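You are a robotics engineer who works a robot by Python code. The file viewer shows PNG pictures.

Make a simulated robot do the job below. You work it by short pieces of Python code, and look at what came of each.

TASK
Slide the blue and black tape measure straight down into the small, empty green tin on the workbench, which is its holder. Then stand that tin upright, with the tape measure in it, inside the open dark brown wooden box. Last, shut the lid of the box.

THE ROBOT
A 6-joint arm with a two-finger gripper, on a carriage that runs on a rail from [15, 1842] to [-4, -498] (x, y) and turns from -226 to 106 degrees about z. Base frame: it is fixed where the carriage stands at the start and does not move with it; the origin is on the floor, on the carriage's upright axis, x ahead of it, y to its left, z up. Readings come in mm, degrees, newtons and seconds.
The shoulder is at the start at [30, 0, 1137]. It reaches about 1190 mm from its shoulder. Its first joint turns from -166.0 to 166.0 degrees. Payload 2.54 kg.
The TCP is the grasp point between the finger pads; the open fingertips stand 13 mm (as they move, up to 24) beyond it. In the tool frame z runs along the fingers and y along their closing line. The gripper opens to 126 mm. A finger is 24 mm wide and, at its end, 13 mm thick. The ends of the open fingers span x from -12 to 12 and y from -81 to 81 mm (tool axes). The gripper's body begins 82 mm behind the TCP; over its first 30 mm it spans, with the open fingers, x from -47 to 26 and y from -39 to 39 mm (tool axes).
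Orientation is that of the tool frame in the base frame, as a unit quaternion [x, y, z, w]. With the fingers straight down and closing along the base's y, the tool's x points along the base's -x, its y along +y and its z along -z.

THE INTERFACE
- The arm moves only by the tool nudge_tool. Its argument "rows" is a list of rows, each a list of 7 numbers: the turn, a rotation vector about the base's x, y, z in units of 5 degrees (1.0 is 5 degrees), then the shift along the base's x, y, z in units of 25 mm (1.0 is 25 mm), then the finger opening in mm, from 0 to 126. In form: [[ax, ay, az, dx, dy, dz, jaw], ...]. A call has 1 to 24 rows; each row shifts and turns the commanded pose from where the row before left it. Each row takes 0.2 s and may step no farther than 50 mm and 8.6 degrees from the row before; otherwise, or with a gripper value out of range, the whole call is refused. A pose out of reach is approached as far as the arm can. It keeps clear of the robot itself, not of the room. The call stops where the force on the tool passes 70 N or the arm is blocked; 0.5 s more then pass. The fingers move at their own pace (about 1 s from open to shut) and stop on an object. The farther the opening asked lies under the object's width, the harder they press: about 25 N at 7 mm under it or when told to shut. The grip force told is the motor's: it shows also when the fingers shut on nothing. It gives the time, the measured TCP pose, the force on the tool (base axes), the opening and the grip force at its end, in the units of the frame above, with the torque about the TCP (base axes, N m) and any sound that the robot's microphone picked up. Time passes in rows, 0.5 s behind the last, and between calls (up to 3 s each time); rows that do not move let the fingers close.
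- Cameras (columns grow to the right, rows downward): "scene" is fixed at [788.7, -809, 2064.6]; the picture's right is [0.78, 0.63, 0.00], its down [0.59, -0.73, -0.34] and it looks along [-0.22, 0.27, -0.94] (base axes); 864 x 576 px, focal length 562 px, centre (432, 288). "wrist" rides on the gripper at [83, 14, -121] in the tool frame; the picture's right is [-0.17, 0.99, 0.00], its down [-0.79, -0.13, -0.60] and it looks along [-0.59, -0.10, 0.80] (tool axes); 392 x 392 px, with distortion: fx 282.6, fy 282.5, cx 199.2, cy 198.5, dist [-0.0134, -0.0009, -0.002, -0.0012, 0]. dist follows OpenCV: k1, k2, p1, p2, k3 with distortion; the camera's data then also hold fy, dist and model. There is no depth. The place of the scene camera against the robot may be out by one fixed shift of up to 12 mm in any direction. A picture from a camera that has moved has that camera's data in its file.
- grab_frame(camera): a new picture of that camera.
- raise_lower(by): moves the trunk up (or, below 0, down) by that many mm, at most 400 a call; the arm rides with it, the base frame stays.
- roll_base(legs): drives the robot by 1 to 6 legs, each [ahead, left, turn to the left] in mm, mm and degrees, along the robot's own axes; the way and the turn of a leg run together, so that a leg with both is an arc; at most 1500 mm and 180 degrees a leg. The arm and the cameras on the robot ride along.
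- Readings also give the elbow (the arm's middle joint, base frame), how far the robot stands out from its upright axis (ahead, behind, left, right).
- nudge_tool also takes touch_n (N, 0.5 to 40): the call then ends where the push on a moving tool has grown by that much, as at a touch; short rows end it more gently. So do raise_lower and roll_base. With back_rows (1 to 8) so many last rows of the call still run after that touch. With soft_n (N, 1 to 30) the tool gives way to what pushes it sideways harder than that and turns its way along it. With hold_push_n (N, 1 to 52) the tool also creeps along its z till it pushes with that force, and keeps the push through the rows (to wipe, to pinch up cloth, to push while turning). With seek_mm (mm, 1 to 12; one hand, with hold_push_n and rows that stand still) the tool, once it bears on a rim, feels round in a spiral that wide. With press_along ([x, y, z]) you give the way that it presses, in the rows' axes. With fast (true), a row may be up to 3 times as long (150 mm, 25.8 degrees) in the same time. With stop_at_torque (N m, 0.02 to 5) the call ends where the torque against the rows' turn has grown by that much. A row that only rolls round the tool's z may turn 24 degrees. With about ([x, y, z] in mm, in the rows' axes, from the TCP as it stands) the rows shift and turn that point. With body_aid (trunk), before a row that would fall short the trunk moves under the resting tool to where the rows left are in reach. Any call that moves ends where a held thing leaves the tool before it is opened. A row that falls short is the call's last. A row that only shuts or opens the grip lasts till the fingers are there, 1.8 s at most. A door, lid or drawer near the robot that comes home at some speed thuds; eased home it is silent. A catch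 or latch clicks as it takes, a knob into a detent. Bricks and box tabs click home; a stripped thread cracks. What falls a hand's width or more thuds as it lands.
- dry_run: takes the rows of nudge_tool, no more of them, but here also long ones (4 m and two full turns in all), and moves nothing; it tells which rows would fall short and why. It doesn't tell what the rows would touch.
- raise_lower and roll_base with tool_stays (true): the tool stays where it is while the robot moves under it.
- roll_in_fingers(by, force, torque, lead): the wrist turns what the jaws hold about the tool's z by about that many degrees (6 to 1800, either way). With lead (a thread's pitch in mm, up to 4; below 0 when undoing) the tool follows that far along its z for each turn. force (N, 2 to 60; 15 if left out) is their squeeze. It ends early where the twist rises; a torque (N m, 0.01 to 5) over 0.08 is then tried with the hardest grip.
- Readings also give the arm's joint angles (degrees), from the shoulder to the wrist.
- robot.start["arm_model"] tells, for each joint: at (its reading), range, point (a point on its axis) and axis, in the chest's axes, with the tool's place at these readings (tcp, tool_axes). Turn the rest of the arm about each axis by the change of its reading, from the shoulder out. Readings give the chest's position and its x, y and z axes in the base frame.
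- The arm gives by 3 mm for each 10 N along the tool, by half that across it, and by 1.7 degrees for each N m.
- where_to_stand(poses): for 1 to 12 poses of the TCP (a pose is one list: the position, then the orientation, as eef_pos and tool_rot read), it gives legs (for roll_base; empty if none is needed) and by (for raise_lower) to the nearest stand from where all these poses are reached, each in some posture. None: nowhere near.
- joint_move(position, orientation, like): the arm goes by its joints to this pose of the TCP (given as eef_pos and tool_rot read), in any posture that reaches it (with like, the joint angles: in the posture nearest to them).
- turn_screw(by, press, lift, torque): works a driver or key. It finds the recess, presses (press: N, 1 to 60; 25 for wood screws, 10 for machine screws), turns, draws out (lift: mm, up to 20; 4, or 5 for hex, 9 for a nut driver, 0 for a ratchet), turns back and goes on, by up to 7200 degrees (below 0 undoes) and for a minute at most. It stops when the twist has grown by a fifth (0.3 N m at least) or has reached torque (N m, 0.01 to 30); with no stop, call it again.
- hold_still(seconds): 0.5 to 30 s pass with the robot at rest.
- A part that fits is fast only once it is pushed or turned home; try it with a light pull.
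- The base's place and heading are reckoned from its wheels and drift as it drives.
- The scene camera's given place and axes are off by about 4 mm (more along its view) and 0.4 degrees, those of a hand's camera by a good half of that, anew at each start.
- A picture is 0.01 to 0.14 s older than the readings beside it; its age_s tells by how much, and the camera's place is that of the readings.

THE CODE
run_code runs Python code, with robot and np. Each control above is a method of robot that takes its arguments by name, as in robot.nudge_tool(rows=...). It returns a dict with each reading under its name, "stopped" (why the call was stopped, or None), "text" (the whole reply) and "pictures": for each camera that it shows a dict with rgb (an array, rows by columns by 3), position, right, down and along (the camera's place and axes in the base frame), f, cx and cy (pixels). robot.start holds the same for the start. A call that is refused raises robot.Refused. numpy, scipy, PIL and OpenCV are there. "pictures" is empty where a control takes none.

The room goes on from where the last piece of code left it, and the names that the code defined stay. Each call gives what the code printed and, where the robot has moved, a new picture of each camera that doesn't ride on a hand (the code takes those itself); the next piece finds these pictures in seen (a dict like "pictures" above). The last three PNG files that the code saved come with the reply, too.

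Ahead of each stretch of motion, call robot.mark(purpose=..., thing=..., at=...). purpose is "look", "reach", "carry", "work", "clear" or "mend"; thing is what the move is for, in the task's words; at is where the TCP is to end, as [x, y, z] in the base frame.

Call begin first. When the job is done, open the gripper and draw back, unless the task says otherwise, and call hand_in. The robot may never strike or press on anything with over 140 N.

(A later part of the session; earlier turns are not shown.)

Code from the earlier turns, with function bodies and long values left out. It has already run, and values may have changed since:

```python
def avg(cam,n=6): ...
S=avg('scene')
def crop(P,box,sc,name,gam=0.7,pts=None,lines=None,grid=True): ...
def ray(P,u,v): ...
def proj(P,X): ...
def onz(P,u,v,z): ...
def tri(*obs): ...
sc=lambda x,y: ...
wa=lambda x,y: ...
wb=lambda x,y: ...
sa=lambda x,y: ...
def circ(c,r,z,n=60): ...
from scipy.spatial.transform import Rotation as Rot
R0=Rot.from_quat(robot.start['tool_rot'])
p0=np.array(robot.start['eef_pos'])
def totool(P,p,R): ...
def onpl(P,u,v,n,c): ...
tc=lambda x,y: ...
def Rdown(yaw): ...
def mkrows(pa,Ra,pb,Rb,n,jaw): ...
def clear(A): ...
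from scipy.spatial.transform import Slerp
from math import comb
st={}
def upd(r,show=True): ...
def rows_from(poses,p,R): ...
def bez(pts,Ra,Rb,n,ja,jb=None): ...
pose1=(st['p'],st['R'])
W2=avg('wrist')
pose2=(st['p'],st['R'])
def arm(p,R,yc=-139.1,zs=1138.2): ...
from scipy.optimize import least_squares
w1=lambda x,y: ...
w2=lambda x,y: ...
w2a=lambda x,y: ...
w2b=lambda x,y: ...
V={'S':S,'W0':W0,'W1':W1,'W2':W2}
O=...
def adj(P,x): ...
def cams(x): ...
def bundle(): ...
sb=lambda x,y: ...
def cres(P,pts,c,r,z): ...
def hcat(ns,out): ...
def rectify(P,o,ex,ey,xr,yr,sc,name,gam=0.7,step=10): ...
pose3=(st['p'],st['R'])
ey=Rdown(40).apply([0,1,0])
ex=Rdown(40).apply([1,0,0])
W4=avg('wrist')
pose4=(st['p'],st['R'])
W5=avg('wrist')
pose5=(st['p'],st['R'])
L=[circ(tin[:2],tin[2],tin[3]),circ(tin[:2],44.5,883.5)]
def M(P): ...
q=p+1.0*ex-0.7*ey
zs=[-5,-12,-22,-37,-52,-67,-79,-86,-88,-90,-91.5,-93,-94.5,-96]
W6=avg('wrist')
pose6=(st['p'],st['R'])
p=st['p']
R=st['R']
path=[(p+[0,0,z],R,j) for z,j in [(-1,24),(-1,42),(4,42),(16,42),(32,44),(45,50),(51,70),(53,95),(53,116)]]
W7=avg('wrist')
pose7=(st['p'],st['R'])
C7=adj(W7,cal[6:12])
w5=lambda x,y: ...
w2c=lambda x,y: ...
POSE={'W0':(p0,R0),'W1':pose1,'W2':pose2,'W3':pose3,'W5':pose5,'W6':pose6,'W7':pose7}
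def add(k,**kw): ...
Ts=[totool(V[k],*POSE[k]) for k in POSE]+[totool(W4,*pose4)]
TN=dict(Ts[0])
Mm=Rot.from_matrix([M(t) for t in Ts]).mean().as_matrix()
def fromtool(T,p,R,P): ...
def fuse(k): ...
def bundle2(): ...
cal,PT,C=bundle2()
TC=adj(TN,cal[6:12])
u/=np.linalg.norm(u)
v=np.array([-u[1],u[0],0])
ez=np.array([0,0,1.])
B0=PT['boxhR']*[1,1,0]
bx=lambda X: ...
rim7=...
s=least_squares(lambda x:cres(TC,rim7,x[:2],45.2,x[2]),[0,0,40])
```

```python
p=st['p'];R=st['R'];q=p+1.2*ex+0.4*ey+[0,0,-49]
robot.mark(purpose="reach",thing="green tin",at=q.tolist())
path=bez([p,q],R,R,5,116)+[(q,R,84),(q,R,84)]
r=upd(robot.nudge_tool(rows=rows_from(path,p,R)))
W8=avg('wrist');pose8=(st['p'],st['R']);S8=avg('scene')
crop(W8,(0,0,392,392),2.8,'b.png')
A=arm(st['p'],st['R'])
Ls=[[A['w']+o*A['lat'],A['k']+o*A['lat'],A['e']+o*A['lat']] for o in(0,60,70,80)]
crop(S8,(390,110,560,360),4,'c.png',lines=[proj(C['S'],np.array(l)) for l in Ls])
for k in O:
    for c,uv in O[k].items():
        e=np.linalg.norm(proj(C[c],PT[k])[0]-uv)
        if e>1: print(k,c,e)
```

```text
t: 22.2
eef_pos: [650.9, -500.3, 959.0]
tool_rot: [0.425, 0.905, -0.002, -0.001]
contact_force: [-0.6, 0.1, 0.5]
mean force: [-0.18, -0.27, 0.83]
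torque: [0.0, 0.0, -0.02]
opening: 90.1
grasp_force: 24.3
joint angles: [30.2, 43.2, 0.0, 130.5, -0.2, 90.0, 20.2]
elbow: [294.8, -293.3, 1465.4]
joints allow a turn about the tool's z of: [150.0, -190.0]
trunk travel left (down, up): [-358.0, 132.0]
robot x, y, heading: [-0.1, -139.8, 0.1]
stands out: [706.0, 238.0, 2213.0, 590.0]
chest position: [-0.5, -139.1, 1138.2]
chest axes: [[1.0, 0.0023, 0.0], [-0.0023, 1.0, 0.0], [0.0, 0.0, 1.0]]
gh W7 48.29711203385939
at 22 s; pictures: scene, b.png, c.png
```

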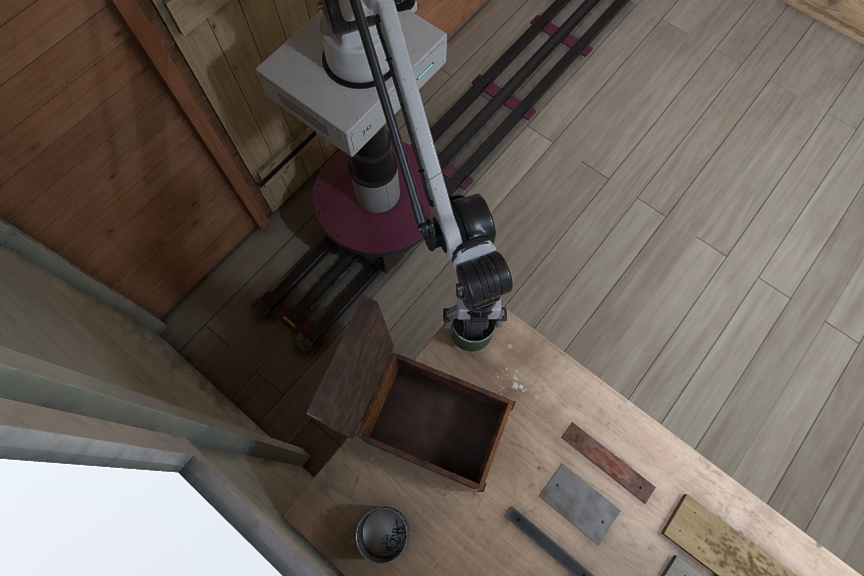

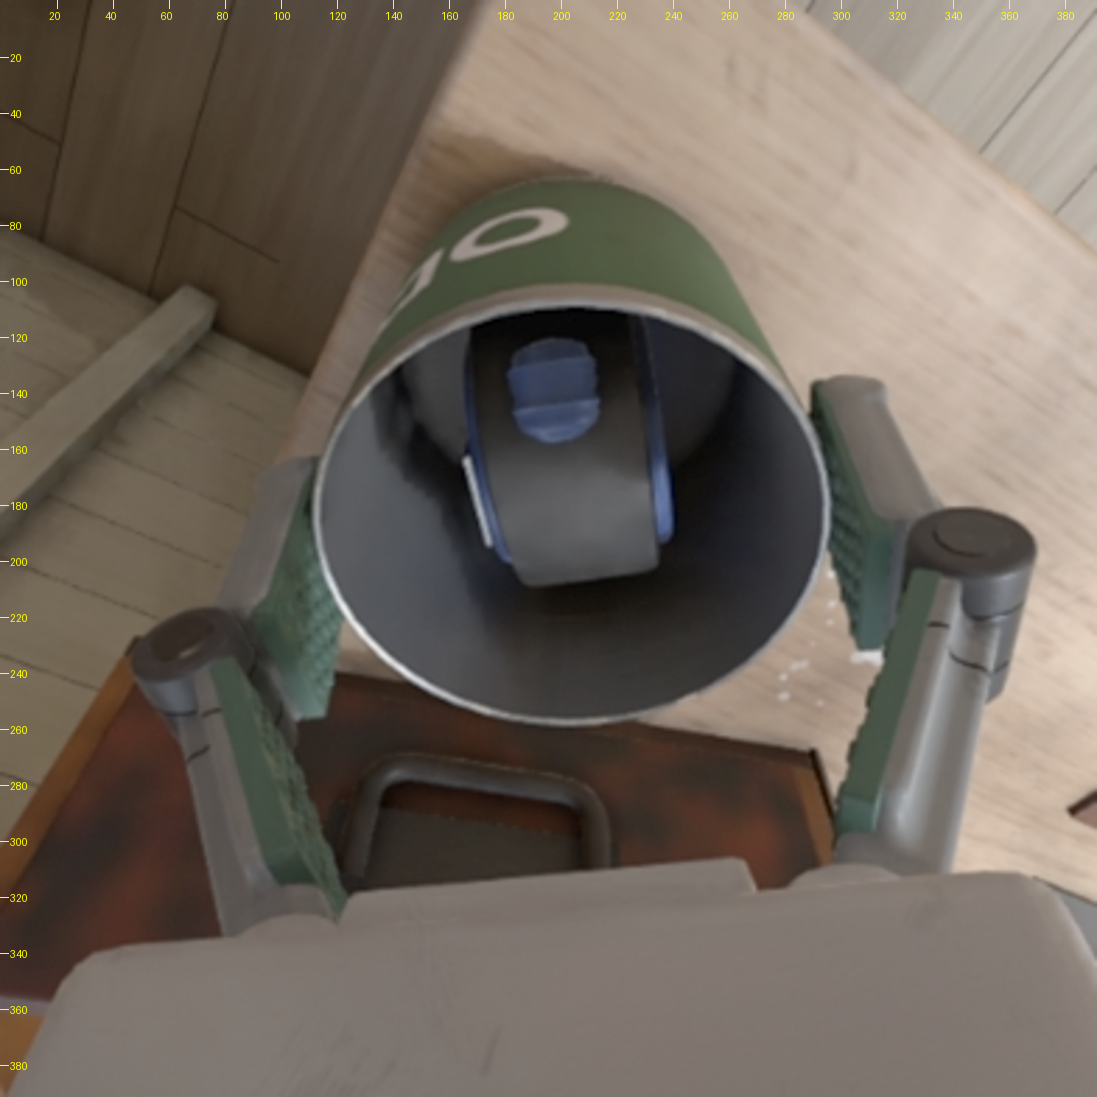

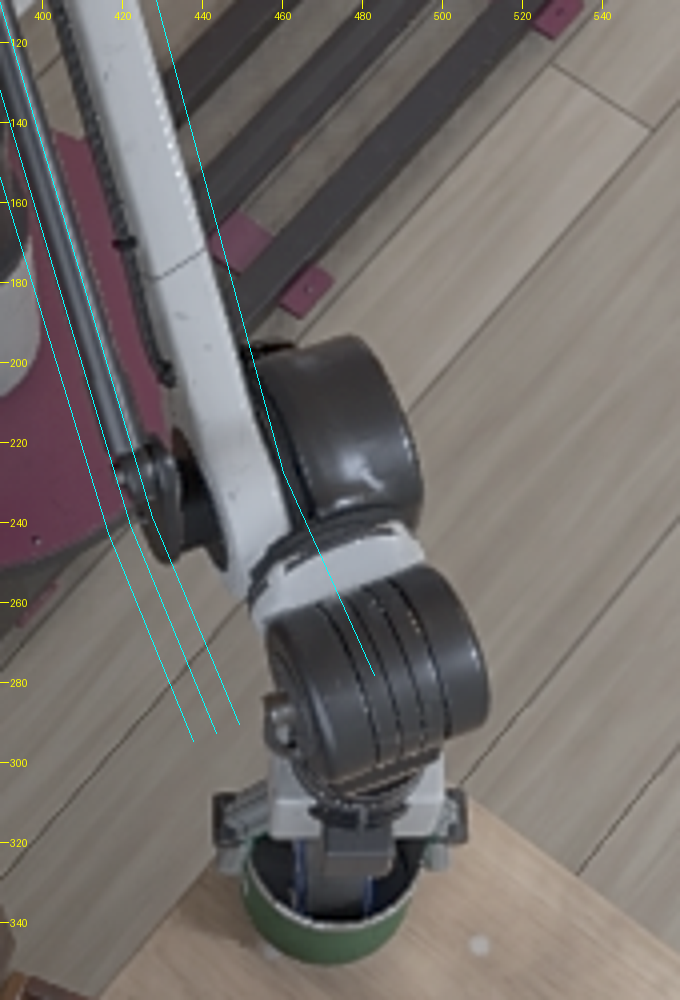

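```python
del O['gh']['W7']
Pb=B0+155*u-70*v
robot.mark(purpose="carry",thing="green tin with the tape measure",at=[Pb[0],Pb[1],967])
p=st['p'];R=st['R']
path=bez([p,(p[0],p[1],1140),(Pb[0],Pb[1],1135),(Pb[0],Pb[1],1090)],R,Rdown(40),17,84)
rows=rows_from(path,p,R);print(robot.dry_run(rows=rows+[[0,0,0,0,0,-1,84]]*5)['text'])
r=upd(robot.nudge_tool(rows=rows))
W9=avg('wrist');pose9=(st['p'],st['R']);S9=avg('scene')
def rect(u0,u1,v0,v1,z): return np.array([B0+a*u+b*v+z*ez for a,b in[(u0,v0),(u1,v0),(u1,v1),(u0,v1),(u0,v0)]])
def dens(l,n=12): return np.concatenate([np.linspace(a,b,n) for a,b in zip(l[:-1],l[1:])])
C9=adj(W9,cal[6:12])
crop(W9,(0,0,392,392),2.8,'b.png',lines=[proj(C9,dens(rect(0,245,0,-169,999))),proj(C9,dens(rect(8,237,-8,-161,891)))])
A=arm(st['p'],st['R']);print([((PT[k]-A['w'])@A['lat'],(PT[k]-A['w'])@A['e1']) for k in('lidinR','lidoutR')])
crop(S9,(300,240,560,520),4,'c.png')
```

```text
every row is in reach
t: 26.0
eef_pos: [745.7, -683.1, 1091.8]
tool_rot: [0.42, 0.907, 0.003, 0.002]
contact_force: [0.1, 0.5, -3.4]
torque: [-0.02, 0.01, 0.06]
opening: 90.1
grasp_force: 23.9
joint angles: [37.4, 60.2, 0.0, 94.7, 0.3, 89.9, 12.4]
elbow: [338.2, -373.9, 1361.6]
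joints allow a turn about the tool's z of: [160.0, -180.0]
trunk travel left (down, up): [-358.0, 132.0]
robot x, y, heading: [-0.1, -139.8, 0.1]
stands out: [800.0, 238.0, 2213.0, 600.0]
chest position: [-0.3, -139.2, 1138.2]
chest axes: [[1.0, 0.0023, -0.0002], [-0.0023, 1.0, 0.0002], [0.0002, -0.0002, 1.0]]
[(np.float64(86.69357389778446), np.float64(-165.2053262480727)), (np.float64(105.45489302377489), np.float64(-179.09206857326123))]
at 26 s; pictures: scene, b.png, c.png
```

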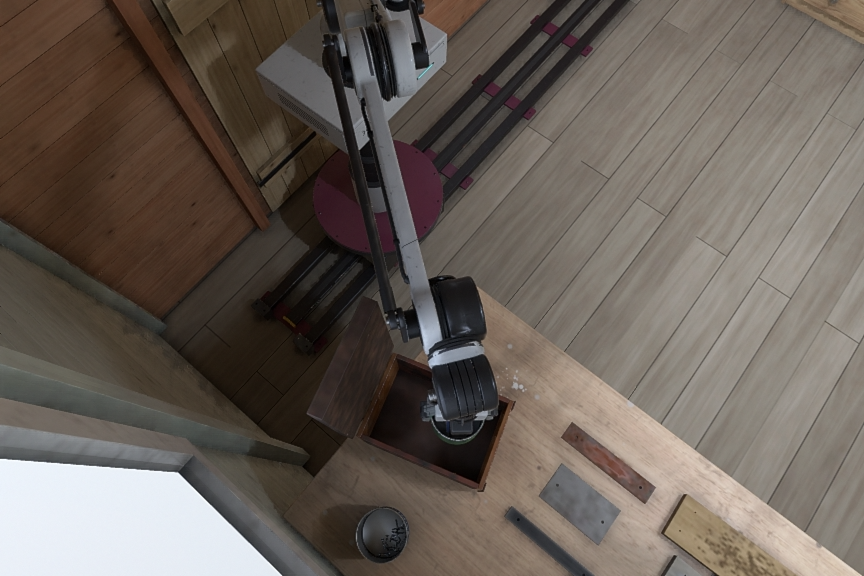

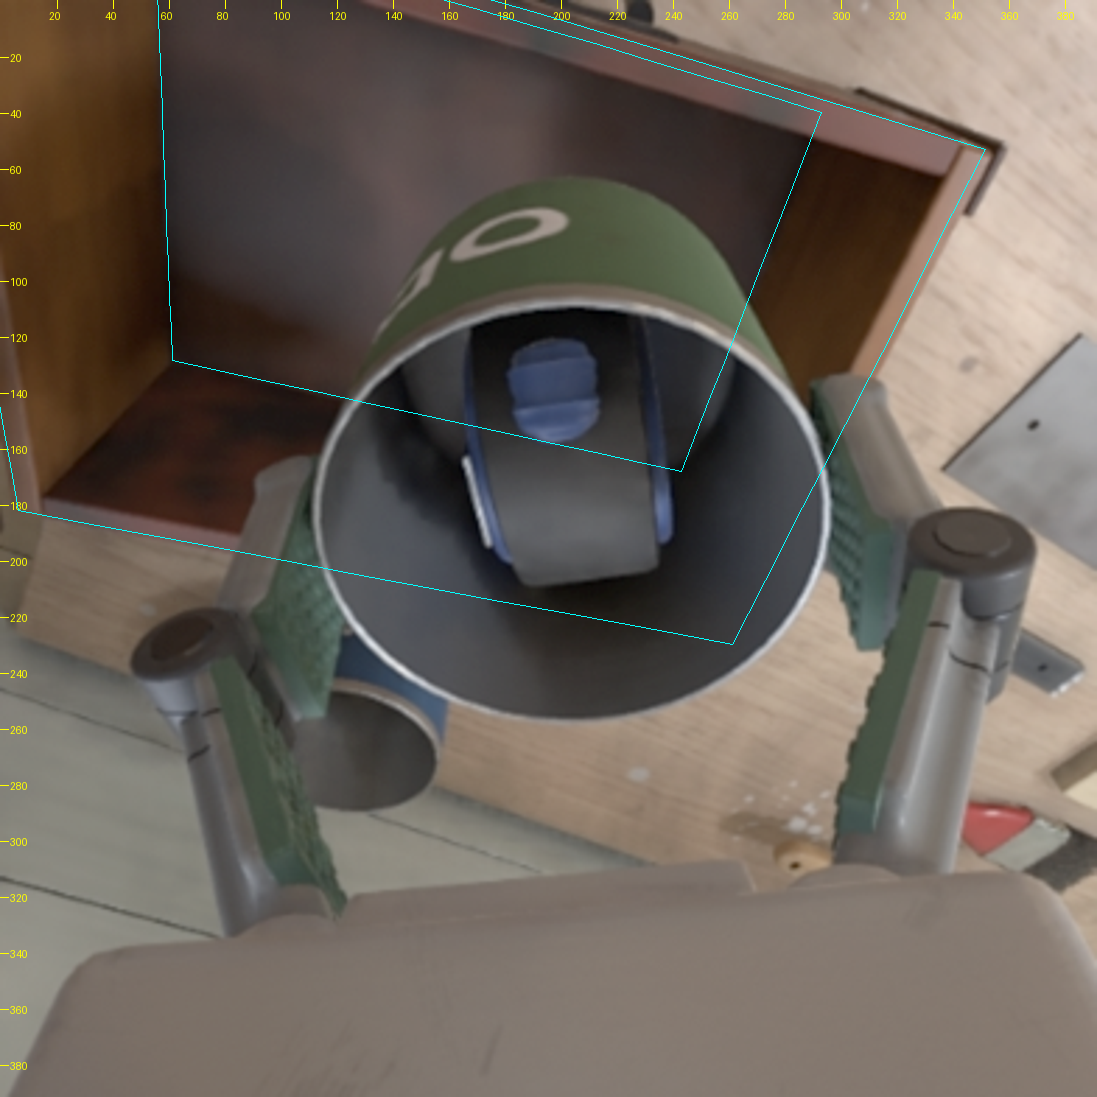

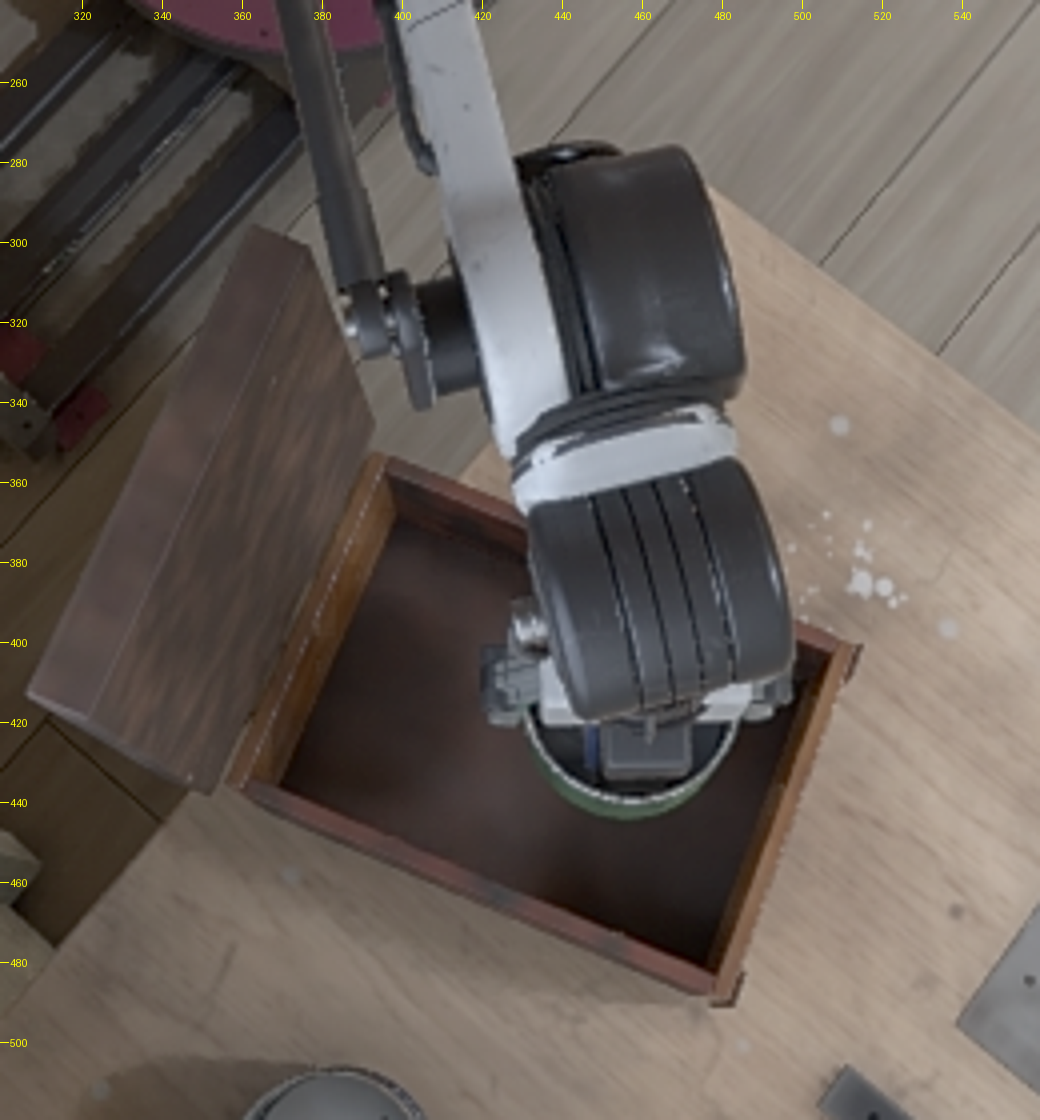

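```python
lats=[(onz(C['S'],300+x/4-.5,240+y/4-.5,z)-A['w'])@A['lat'] for x,y in[(330,260),(346,322),(300,110)] for z in(1345,1375)];print(lats)
assert max(lats)<76
p=st['p'];R=st['R'];q=p+3*u+1*v
path=bez([p,q+[0,0,-30],q+[0,0,-68]],R,R,5,84)
r=upd(robot.nudge_tool(rows=rows_from(path,p,R)),False);print(r['eef_pos'],r['contact_force'],r['stopped'])
p=st['p'];R=st['R']
zs=[1003,985,975,972.5,970.5,969,967.5,966,964.5,963,961.5,960]
path=[(np.array([p[0],p[1],z]),R,84) for z in zs]
r=upd(robot.nudge_tool(rows=rows_from(path,p,R),touch_n=4))
W10=avg('wrist');pose10=(st['p'],st['R']);S10=avg('scene')
crop(W10,(0,0,392,392),2.8,'b.png');crop(S10,(300,240,560,520),4,'c.png')
```

```text
[np.float64(79.81088528646926), np.float64(79.54036387466512), np.float64(79.1730651582447), np.float64(78.92930270665099), np.float64(78.5021485868838), np.float64(78.28653361612862)]
Traceback (most recent call last):
  File "code24", line 3, in <module>
    assert max(lats)<76
           ^^^^^^^^^^^^
AssertionError
at 26 s; pictures: none, as the robot has not moved
```

```python
Pb=B0+167*u-70*v
robot.mark(purpose="carry",thing="green tin with the tape measure",at=[Pb[0],Pb[1],967])
p=st['p'];R=st['R']
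path=bez([p,Pb+1060*ez,Pb+1025*ez],R,Rdown(54),6,84)
r=upd(robot.nudge_tool(rows=rows_from(path,p,R)),False);print(r['eef_pos'],bx(st['p']),r['contact_force'],r['stopped'])
assert r['stopped'] is None and np.linalg.norm(np.array(r['contact_force'])-[0,0,-3])<3 and abs(bx(st['p'])[0]-167)<4
p=st['p'];R=st['R']
zs=[1003,985,975,972.5,970.5,969,967.5,966,964.5,963,961.5,960]
path=[(np.array([p[0],p[1],z]),R,84) for z in zs]
r=upd(robot.nudge_tool(rows=rows_from(path,p,R),touch_n=4))
W10=avg('wrist');pose10=(st['p'],st['R']);S10=avg('scene')
crop(W10,(0,0,392,392),2.8,'b.png');crop(S10,(300,240,560,520),4,'c.png')
```

```text
[756.2, -677.5, 1022.1] [ 167.38  -68.74 1022.1 ] [-0.2, -0.3, -3.4] None
t: 31.3
eef_pos: [755.2, -677.9, 969.5]
tool_rot: [0.309, 0.951, -0.001, -0.001]
contact_force: [0.4, -0.4, -2.7]
torque: [-0.01, -0.02, 0.01]
opening: 90.1
grasp_force: 24.4
joint angles: [36.7, 65.9, 0.0, 106.1, -0.2, 90.0, -0.6]
elbow: [355.6, -383.1, 1321.0]
joints allow a turn about the tool's z of: [170.0, -170.0]
trunk travel left (down, up): [-358.0, 132.0]
robot x, y, heading: [-0.1, -139.8, 0.1]
stands out: [809.0, 238.0, 2213.0, 597.0]
chest position: [-0.4, -139.1, 1138.2]
chest axes: [[1.0, 0.0023, -0.0001], [-0.0023, 1.0, 0.0001], [0.0001, -0.0001, 1.0]]
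stopped in row 9: the force on the tool changed by as much as was asked; the commanded pose now lies on the row's line, as far along as the tool got
at 31 s; pictures: scene, b.png, c.png
```

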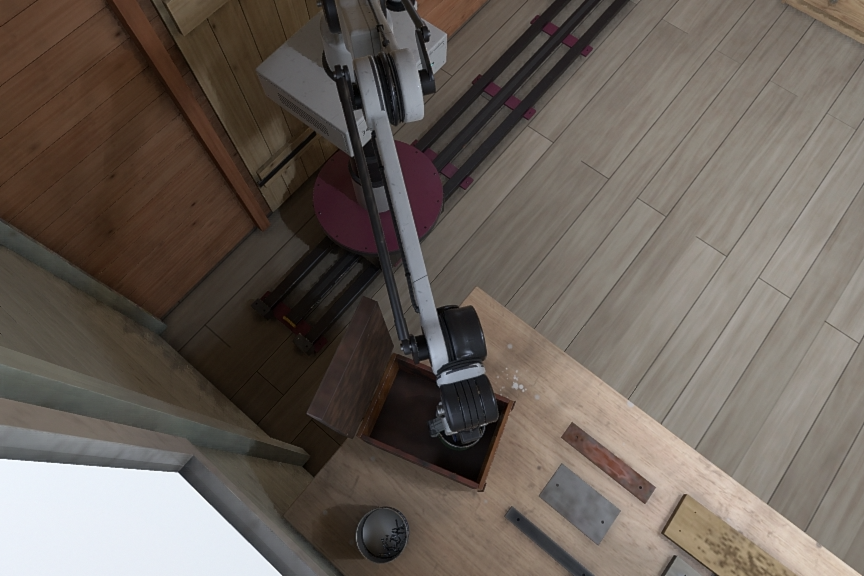

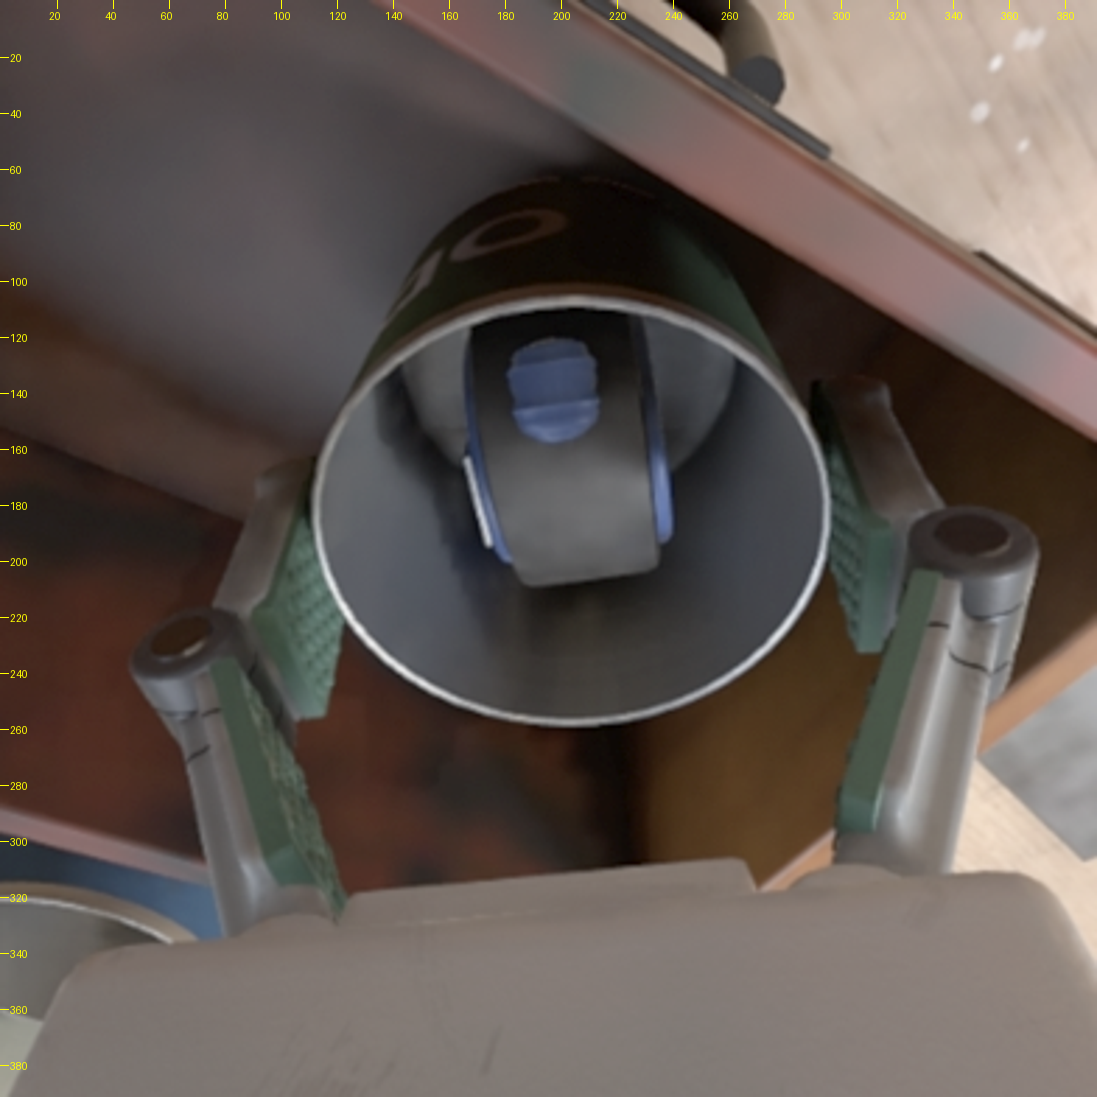

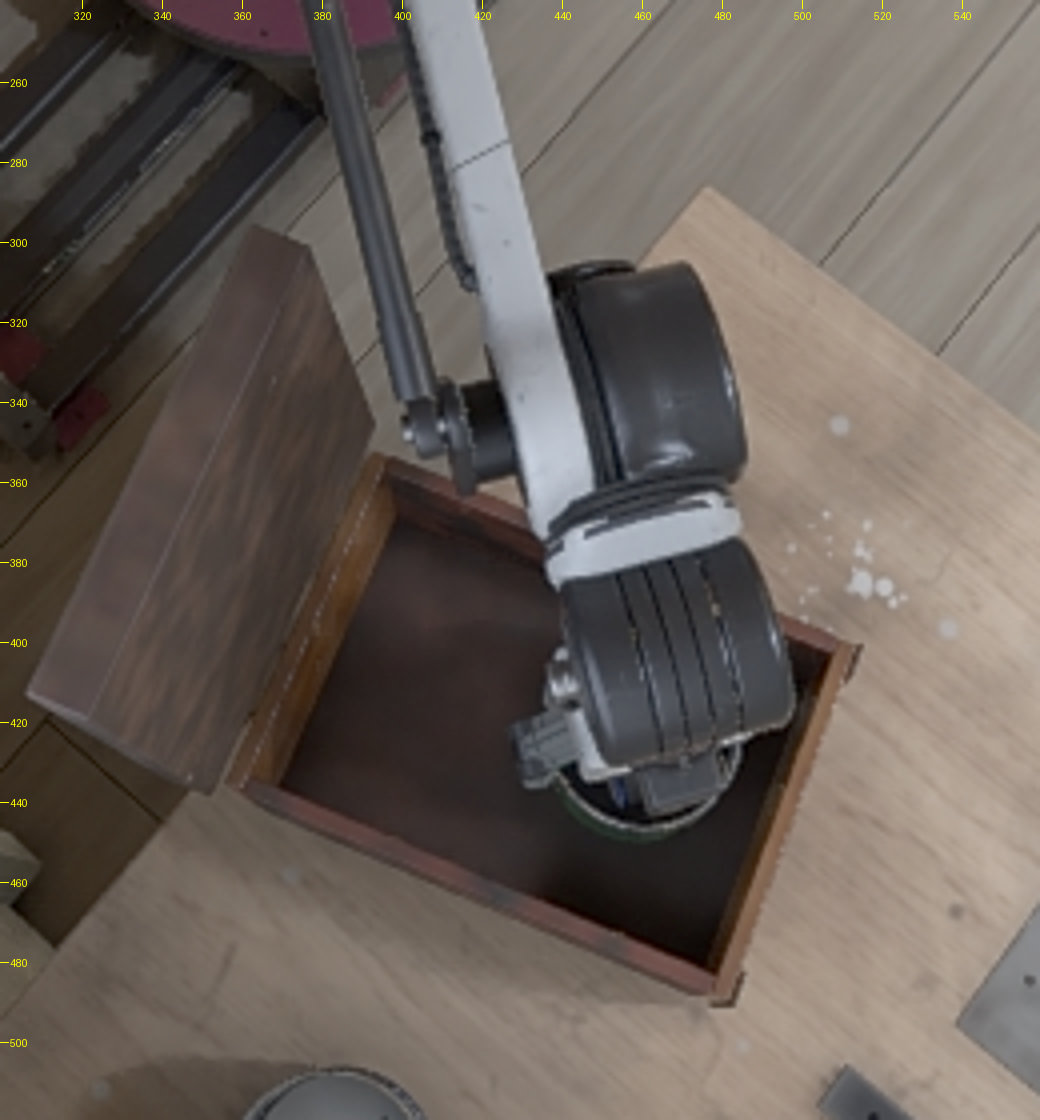

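```python
H=np.array([-3.,999.5])
def lidpose(th,vv,r=198,n=11.8):
    t=np.radians(th);rad=np.cos(t)*u+np.sin(t)*ez;nn=-np.sin(t)*u+np.cos(t)*ez
    return B0+H[0]*u+H[1]*ez+r*rad+n*nn+vv*v,Rot.from_matrix(np.c_[-rad,np.cross(v,rad),-v])
def boxd(X,lo,hi): return np.linalg.norm(np.maximum(0,np.maximum(np.array(lo)-X,X-np.array(hi))),axis=1).min()
def cloud(p,R,j):
    g=[(x,s*(j/2+16),z) for x in(-14,14) for s in(-1,1) for z in(24,0)]+[(x,s*(j/4+42),-30) for x in(-14,14) for s in(-1,1)]
    g+=[(x,y,z) for x in(-60,0,40) for y in(-48,0,48) for z in(-82,-120,-160)]+[(x,y,z) for x in(60,115) for y in(-25,50) for z in(-95,-160)]
    A=arm(p,R);a=[A['w']+o*A['lat']+h*ez+e*A['e1'] for o in(-55,55) for h in(-55,55) for e in(-45,45)]
    a+=[A['k']+(A['e']-A['k'])*t+o*A['lat']+h*ez for t in np.linspace(-.05,1,40) for o,h in[(80,50),(80,20),(62,-25),(45,-40),(-50,-40)]]
    return bx(np.r_[p+R.apply(g),a])
p=st['p'];R=st['R']
pre,Rl=lidpose(92.1,70)
up=[(p+[0,0,z],R,j) for z,j in[(-1.5,84),(-1.5,103),(6,103),(24,103),(50,103)]]
pts=np.array([p+50*ez,p+130*ez,pre+70*v+60*u-20*ez,pre]);sl=Slerp([0,1],Rot.concatenate([R,Rl]));sw=[];N=19
for i in range(1,N+1):
    s_=i/N;t=1-(1-s_)**1.25;a=np.clip((i-1)/(N-1),0,1);a=.5*a+.5*(3*a*a-2*a**3)
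    sw.append((sum(comb(3,k)*t**k*(1-t)**(3-k)*pts[k] for k in range(4)),sl(min(a,1)),103+(56-103)*a))
for q,Q,j in up+sw:
    X=cloud(q,Q,j);print(bx(q).round(),round(boxd(X,(-37,-177,995),(-4,13,1262))),round(boxd(X,(0,-170,880),(247,3,1000))))
rows=rows_from(up+sw,p,R);print(max(np.linalg.norm(r[3:6])*25 for r in rows),max(np.linalg.norm(r[:3])*5 for r in rows),robot.dry_run(rows=rows)['text'])
test=(up+sw)[3::4]+[(*lidpose(th,22),30) for th in(92,80,65,50,35,20,10,0)]+[(*lidpose(0,120),50)]
print(robot.dry_run(rows=rows_from(test,p,R))['text'])
```

```text
[166. -69. 968.] 9 0
[166. -69. 968.] 9 0
[166. -69. 976.] 9 0
[166. -69. 994.] 10 0
[ 166.  -69. 1020.] 27 0
[ 165.  -66. 1035.] 27 11
[ 160.  -59. 1050.] 32 25
[ 153.  -49. 1065.] 39 38
[ 144.  -36. 1079.] 45 50
[ 134.  -21. 1093.] 57 63
[ 122.   -6. 1106.] 60 77
[ 109.   10. 1118.] 46 91
[  96.   26. 1130.] 35 105
[  82.   40. 1140.] 31 118
[  68.   53. 1150.] 24 131
[  55.   64. 1159.] 17 143
[  42.   73. 1167.] 21 153
[  29.   79. 1174.] 30 162
[  18.   83. 1180.] 37 170
[   7.   84. 1185.] 40 176
[  -2.   83. 1189.] 42 181
[ -11.   80. 1193.] 44 185
[ -17.   75. 1195.] 44 188
[ -22.   70. 1197.] 42 182
26.0 6.684378855591699 every row is in reach
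every row is in reach
at 31 s; pictures: scene
```

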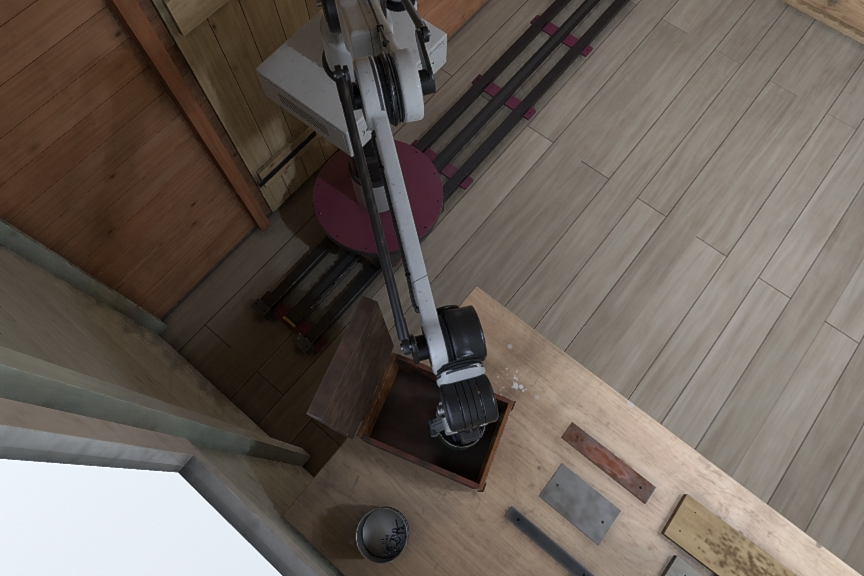

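```python
up=[(p+[0,0,z],R,j) for z,j in[(-1.5,84),(-1.5,103),(6,103),(26,103),(56,103)]]
pts=np.array([p+56*ez,p+140*ez,pre+95*v+75*u-15*ez,pre]);sw=[];N=18
for i in range(1,N+1):
    s_=i/N;t=1-(1-s_)**1.25;a=np.clip((i-1)/(N-1),0,1);a=.5*a+.5*(3*a*a-2*a**3)
    sw.append((sum(comb(3,k)*t**k*(1-t)**(3-k)*pts[k] for k in range(4)),sl(min(a,1)),103+(56-103)*a))
print([round(boxd(cloud(*w_),(-37,-177,995),(-4,13,1262))) for w_ in sw])
rows=rows_from(up+sw,p,R)
robot.mark(purpose="clear",thing="green tin",at=up[-1][0].tolist())
r=upd(robot.nudge_tool(rows=rows[:5]),False);print(r['eef_pos'],r['contact_force'],r['opening'],r['stopped'])
W11=robot.grab_frame(camera='wrist')['pictures']['wrist']
assert r['stopped'] is None and np.linalg.norm(r['contact_force'])<2
robot.mark(purpose="reach",thing="lid of the box",at=lidpose(92.1,22)[0].tolist())
r=upd(robot.nudge_tool(rows=rows[5:]))
W12=avg('wrist');pose12=(st['p'],st['R']);S12=avg('scene')
def lidside(th,vv=12): return np.array([lidpose(th,vv,r_,n_)[0] for r_,n_ in[(1.5,.3),(260.5,.3),(260.5,23.3),(1.5,23.3),(1.5,.3)]])
C12=fromtool(TC,*pose12,W12)
crop(W11,(0,0,392,392),2,'a.png');crop(W12,(0,0,392,392),2.8,'b.png',lines=[proj(C12,dens(lidside(92.1)))]);crop(S12,(300,160,560,520),3,'c.png')
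```

```text
[28, 36, 46, 54, 65, 60, 47, 44, 37, 31, 31, 38, 45, 48, 48, 47, 45, 42]
[754.2, -678.1, 1025.7] [0.1, -0.8, 0.0] 101.1 None
t: 37.1
eef_pos: [534.8, -600.8, 1196.4]
tool_rot: [0.433, 0.559, -0.412, 0.575]
contact_force: [-1.3, 0.4, 0.8]
torque: [-0.03, 0.05, -0.02]
opening: 54.5
grasp_force: 0.1
joint angles: [28.4, 23.7, 0.0, 148.1, -90.1, 45.1, 92.2]
elbow: [186.8, -222.6, 1545.8]
joints allow a turn about the tool's z of: [80.0, -260.0]
trunk travel left (down, up): [-358.0, 132.0]
robot x, y, heading: [-0.1, -139.8, 0.1]
stands out: [579.0, 237.0, 2213.0, 590.0]
chest position: [-0.5, -139.0, 1138.2]
chest axes: [[1.0, 0.0023, 0.0], [-0.0023, 1.0, -0.0001], [0.0, 0.0001, 1.0]]
at 37 s; pictures: scene, a.png, b.png, c.png
```

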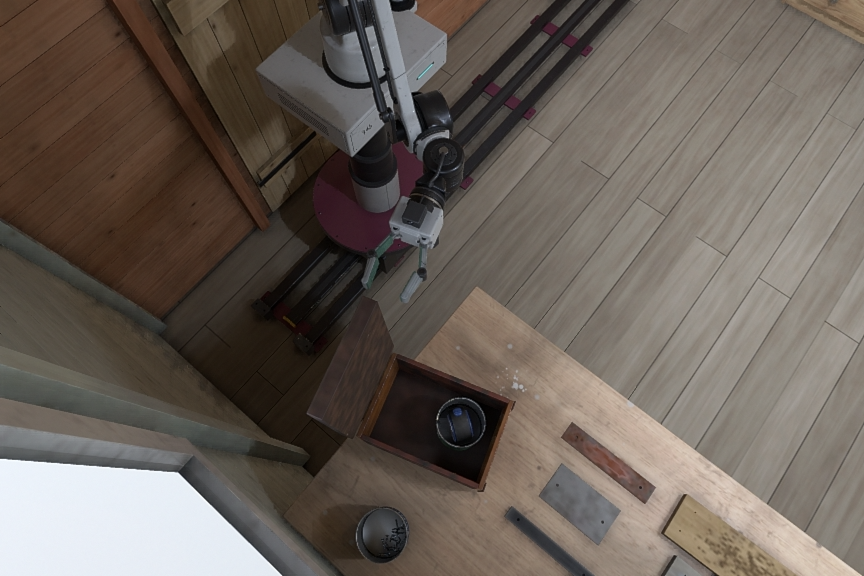

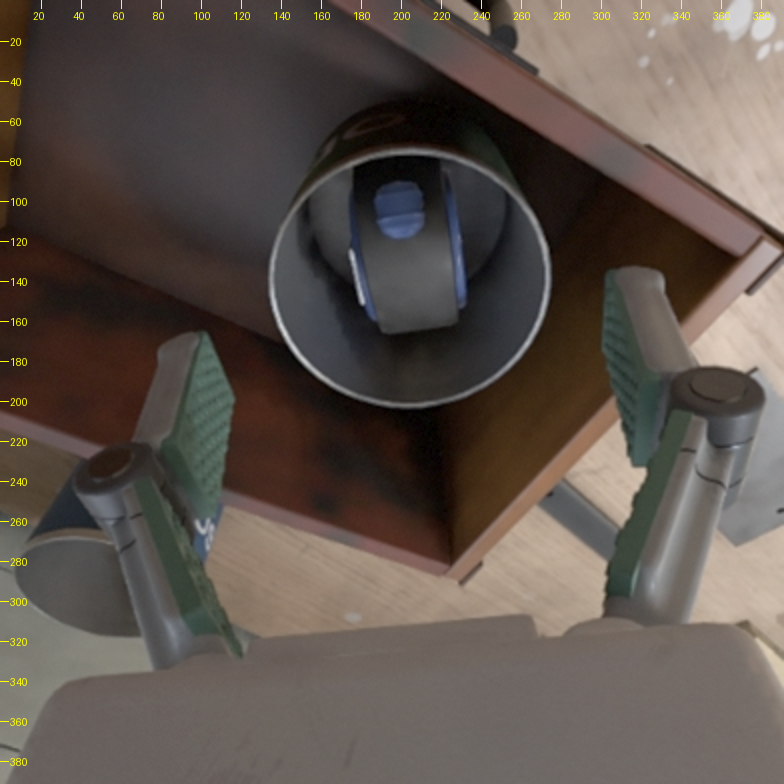

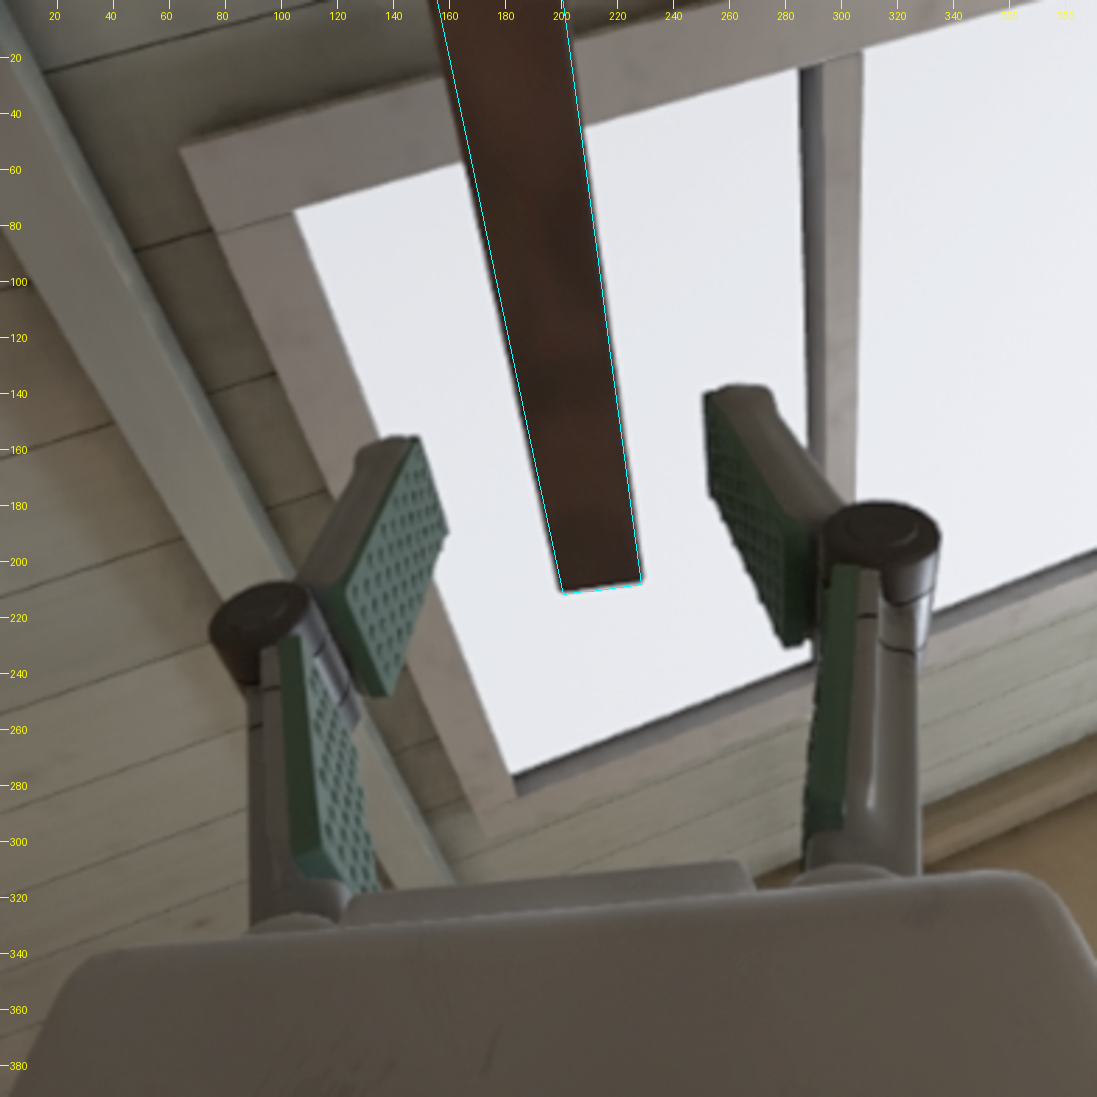

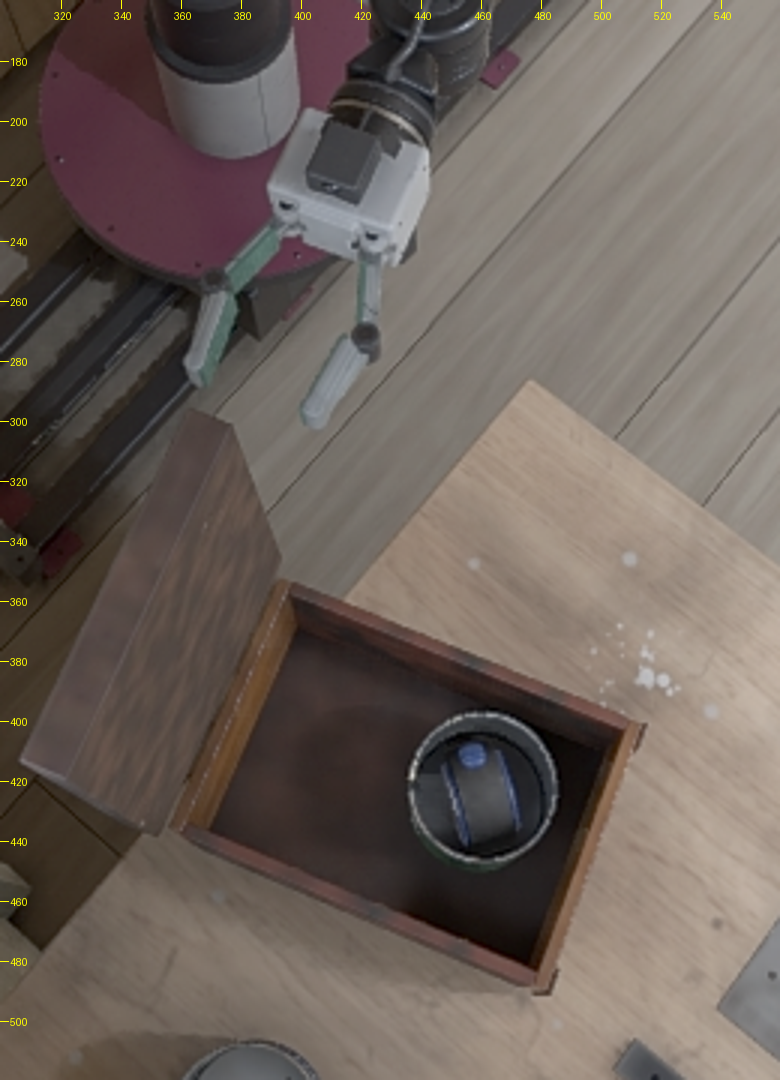

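```python
p=st['p'];R=st['R'];g,Rg=lidpose(92.1,20)
path=bez([p,g],R,Rg,5,56,40)+[(g,Rg,28)]
r=upd(robot.nudge_tool(rows=rows_from(path,p,R)));print(bx(st['p']),bx(g))
W13=avg('wrist');pose13=(st['p'],st['R']);S13=avg('scene')
C13=fromtool(TC,*pose13,W13)
crop(W13,(0,0,392,392),2.8,'b.png',lines=[proj(C13,dens(lidside(92.1)))]);crop(S13,(320,230,440,370),7,'c.png')
```

```text
t: 38.9
eef_pos: [548.3, -647.2, 1196.4]
tool_rot: [0.431, 0.56, -0.41, 0.577]
contact_force: [-0.5, 0.3, -0.3]
torque: [-0.01, 0.02, -0.01]
opening: 26.3
grasp_force: 0.1
joint angles: [32.2, 26.5, 0.0, 145.8, -90.1, 40.9, 92.2]
elbow: [198.1, -244.7, 1538.4]
joints allow a turn about the tool's z of: [80.0, -260.0]
trunk travel left (down, up): [-358.0, 132.0]
robot x, y, heading: [-0.1, -139.8, 0.1]
stands out: [585.0, 238.0, 2213.0, 590.0]
chest position: [-0.6, -139.1, 1138.2]
chest axes: [[1.0, 0.0023, 0.0001], [-0.0023, 1.0, 0.0], [-0.0001, 0.0, 1.0]]
[ -22.76   20.62 1196.4 ] [ -22.05   20.   1196.93]
at 39 s; pictures: scene, b.png, c.png
```

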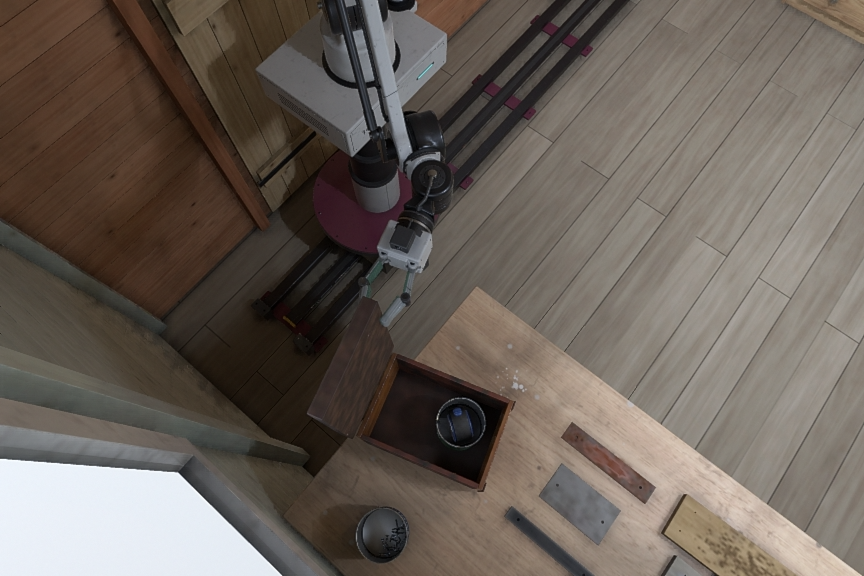

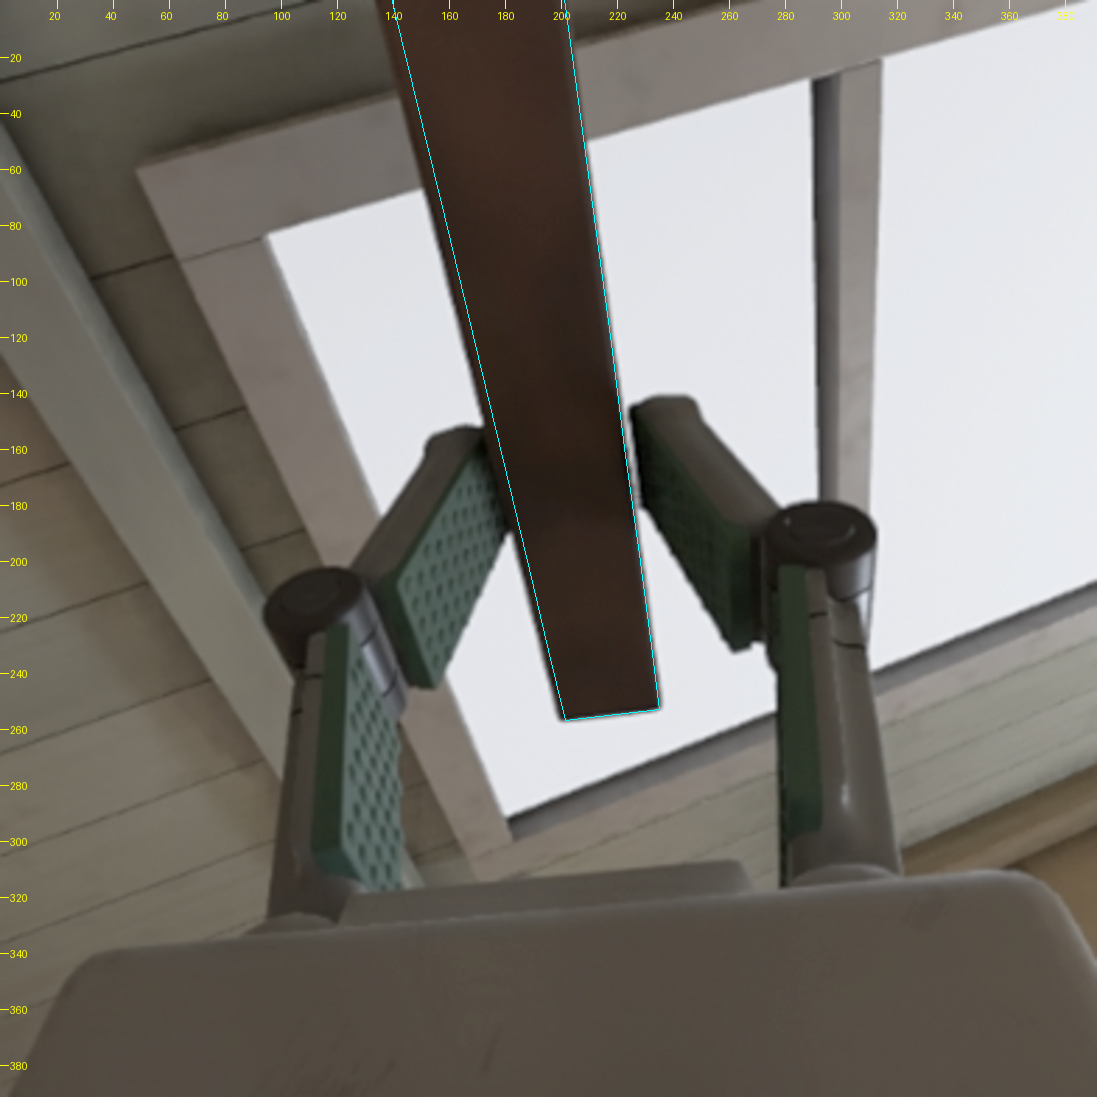

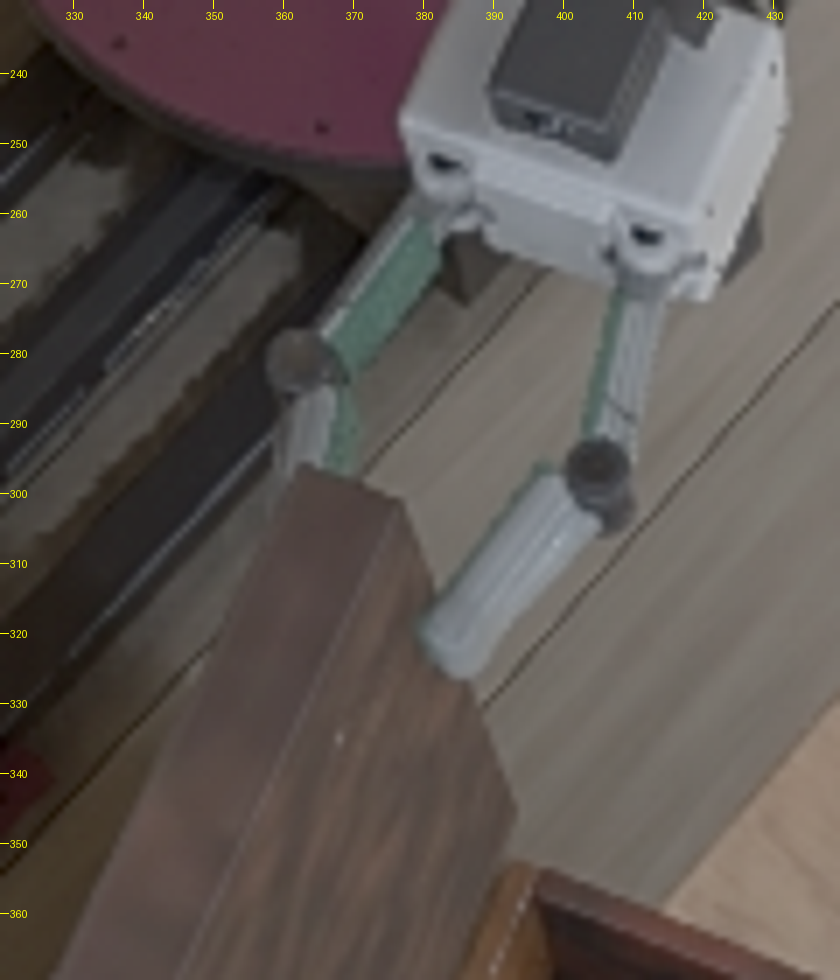

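```python
def fing(p,R,s=1,j=13.5):
    q=np.array([(12,s*j,21),(-12,s*j,21),(-12,s*(j+11),24),(12,s*(j+11),24),(12,s*j,21)]);return p+R.apply(q)
kn=st['p']+st['R'].apply([(-13,38.5,-27),(-13,-38.5,-27)])
crop(S13,(350,265,420,350),12,'c.png',lines=[proj(C['S'],fing(*pose13)),proj(C['S'],lidside(92.1))],pts=proj(C['S'],kn))
for uv in[(597,463),(305,355)]:
    X=onz(C['S'],320+uv[0]/7-.5,230+uv[1]/7-.5,1210);print(bx(X))
print(bx(tri((C['S'],*sc(371,97)),(C12,*w2(643,581)),(C13,*w2(660,708)))[0]),bx(tri((C['S'],*sc(311,72)),(C12,*w2(560,591)),(C13,*w2(561,720)))[0]))
```

```text
[  13.55   50.82 1210.  ]
[ -59.38   49.83 1210.  ]
[ -12.66   11.91 1259.1 ] [ -36.33   13.45 1256.5 ]
at 39 s; pictures: c.png
```

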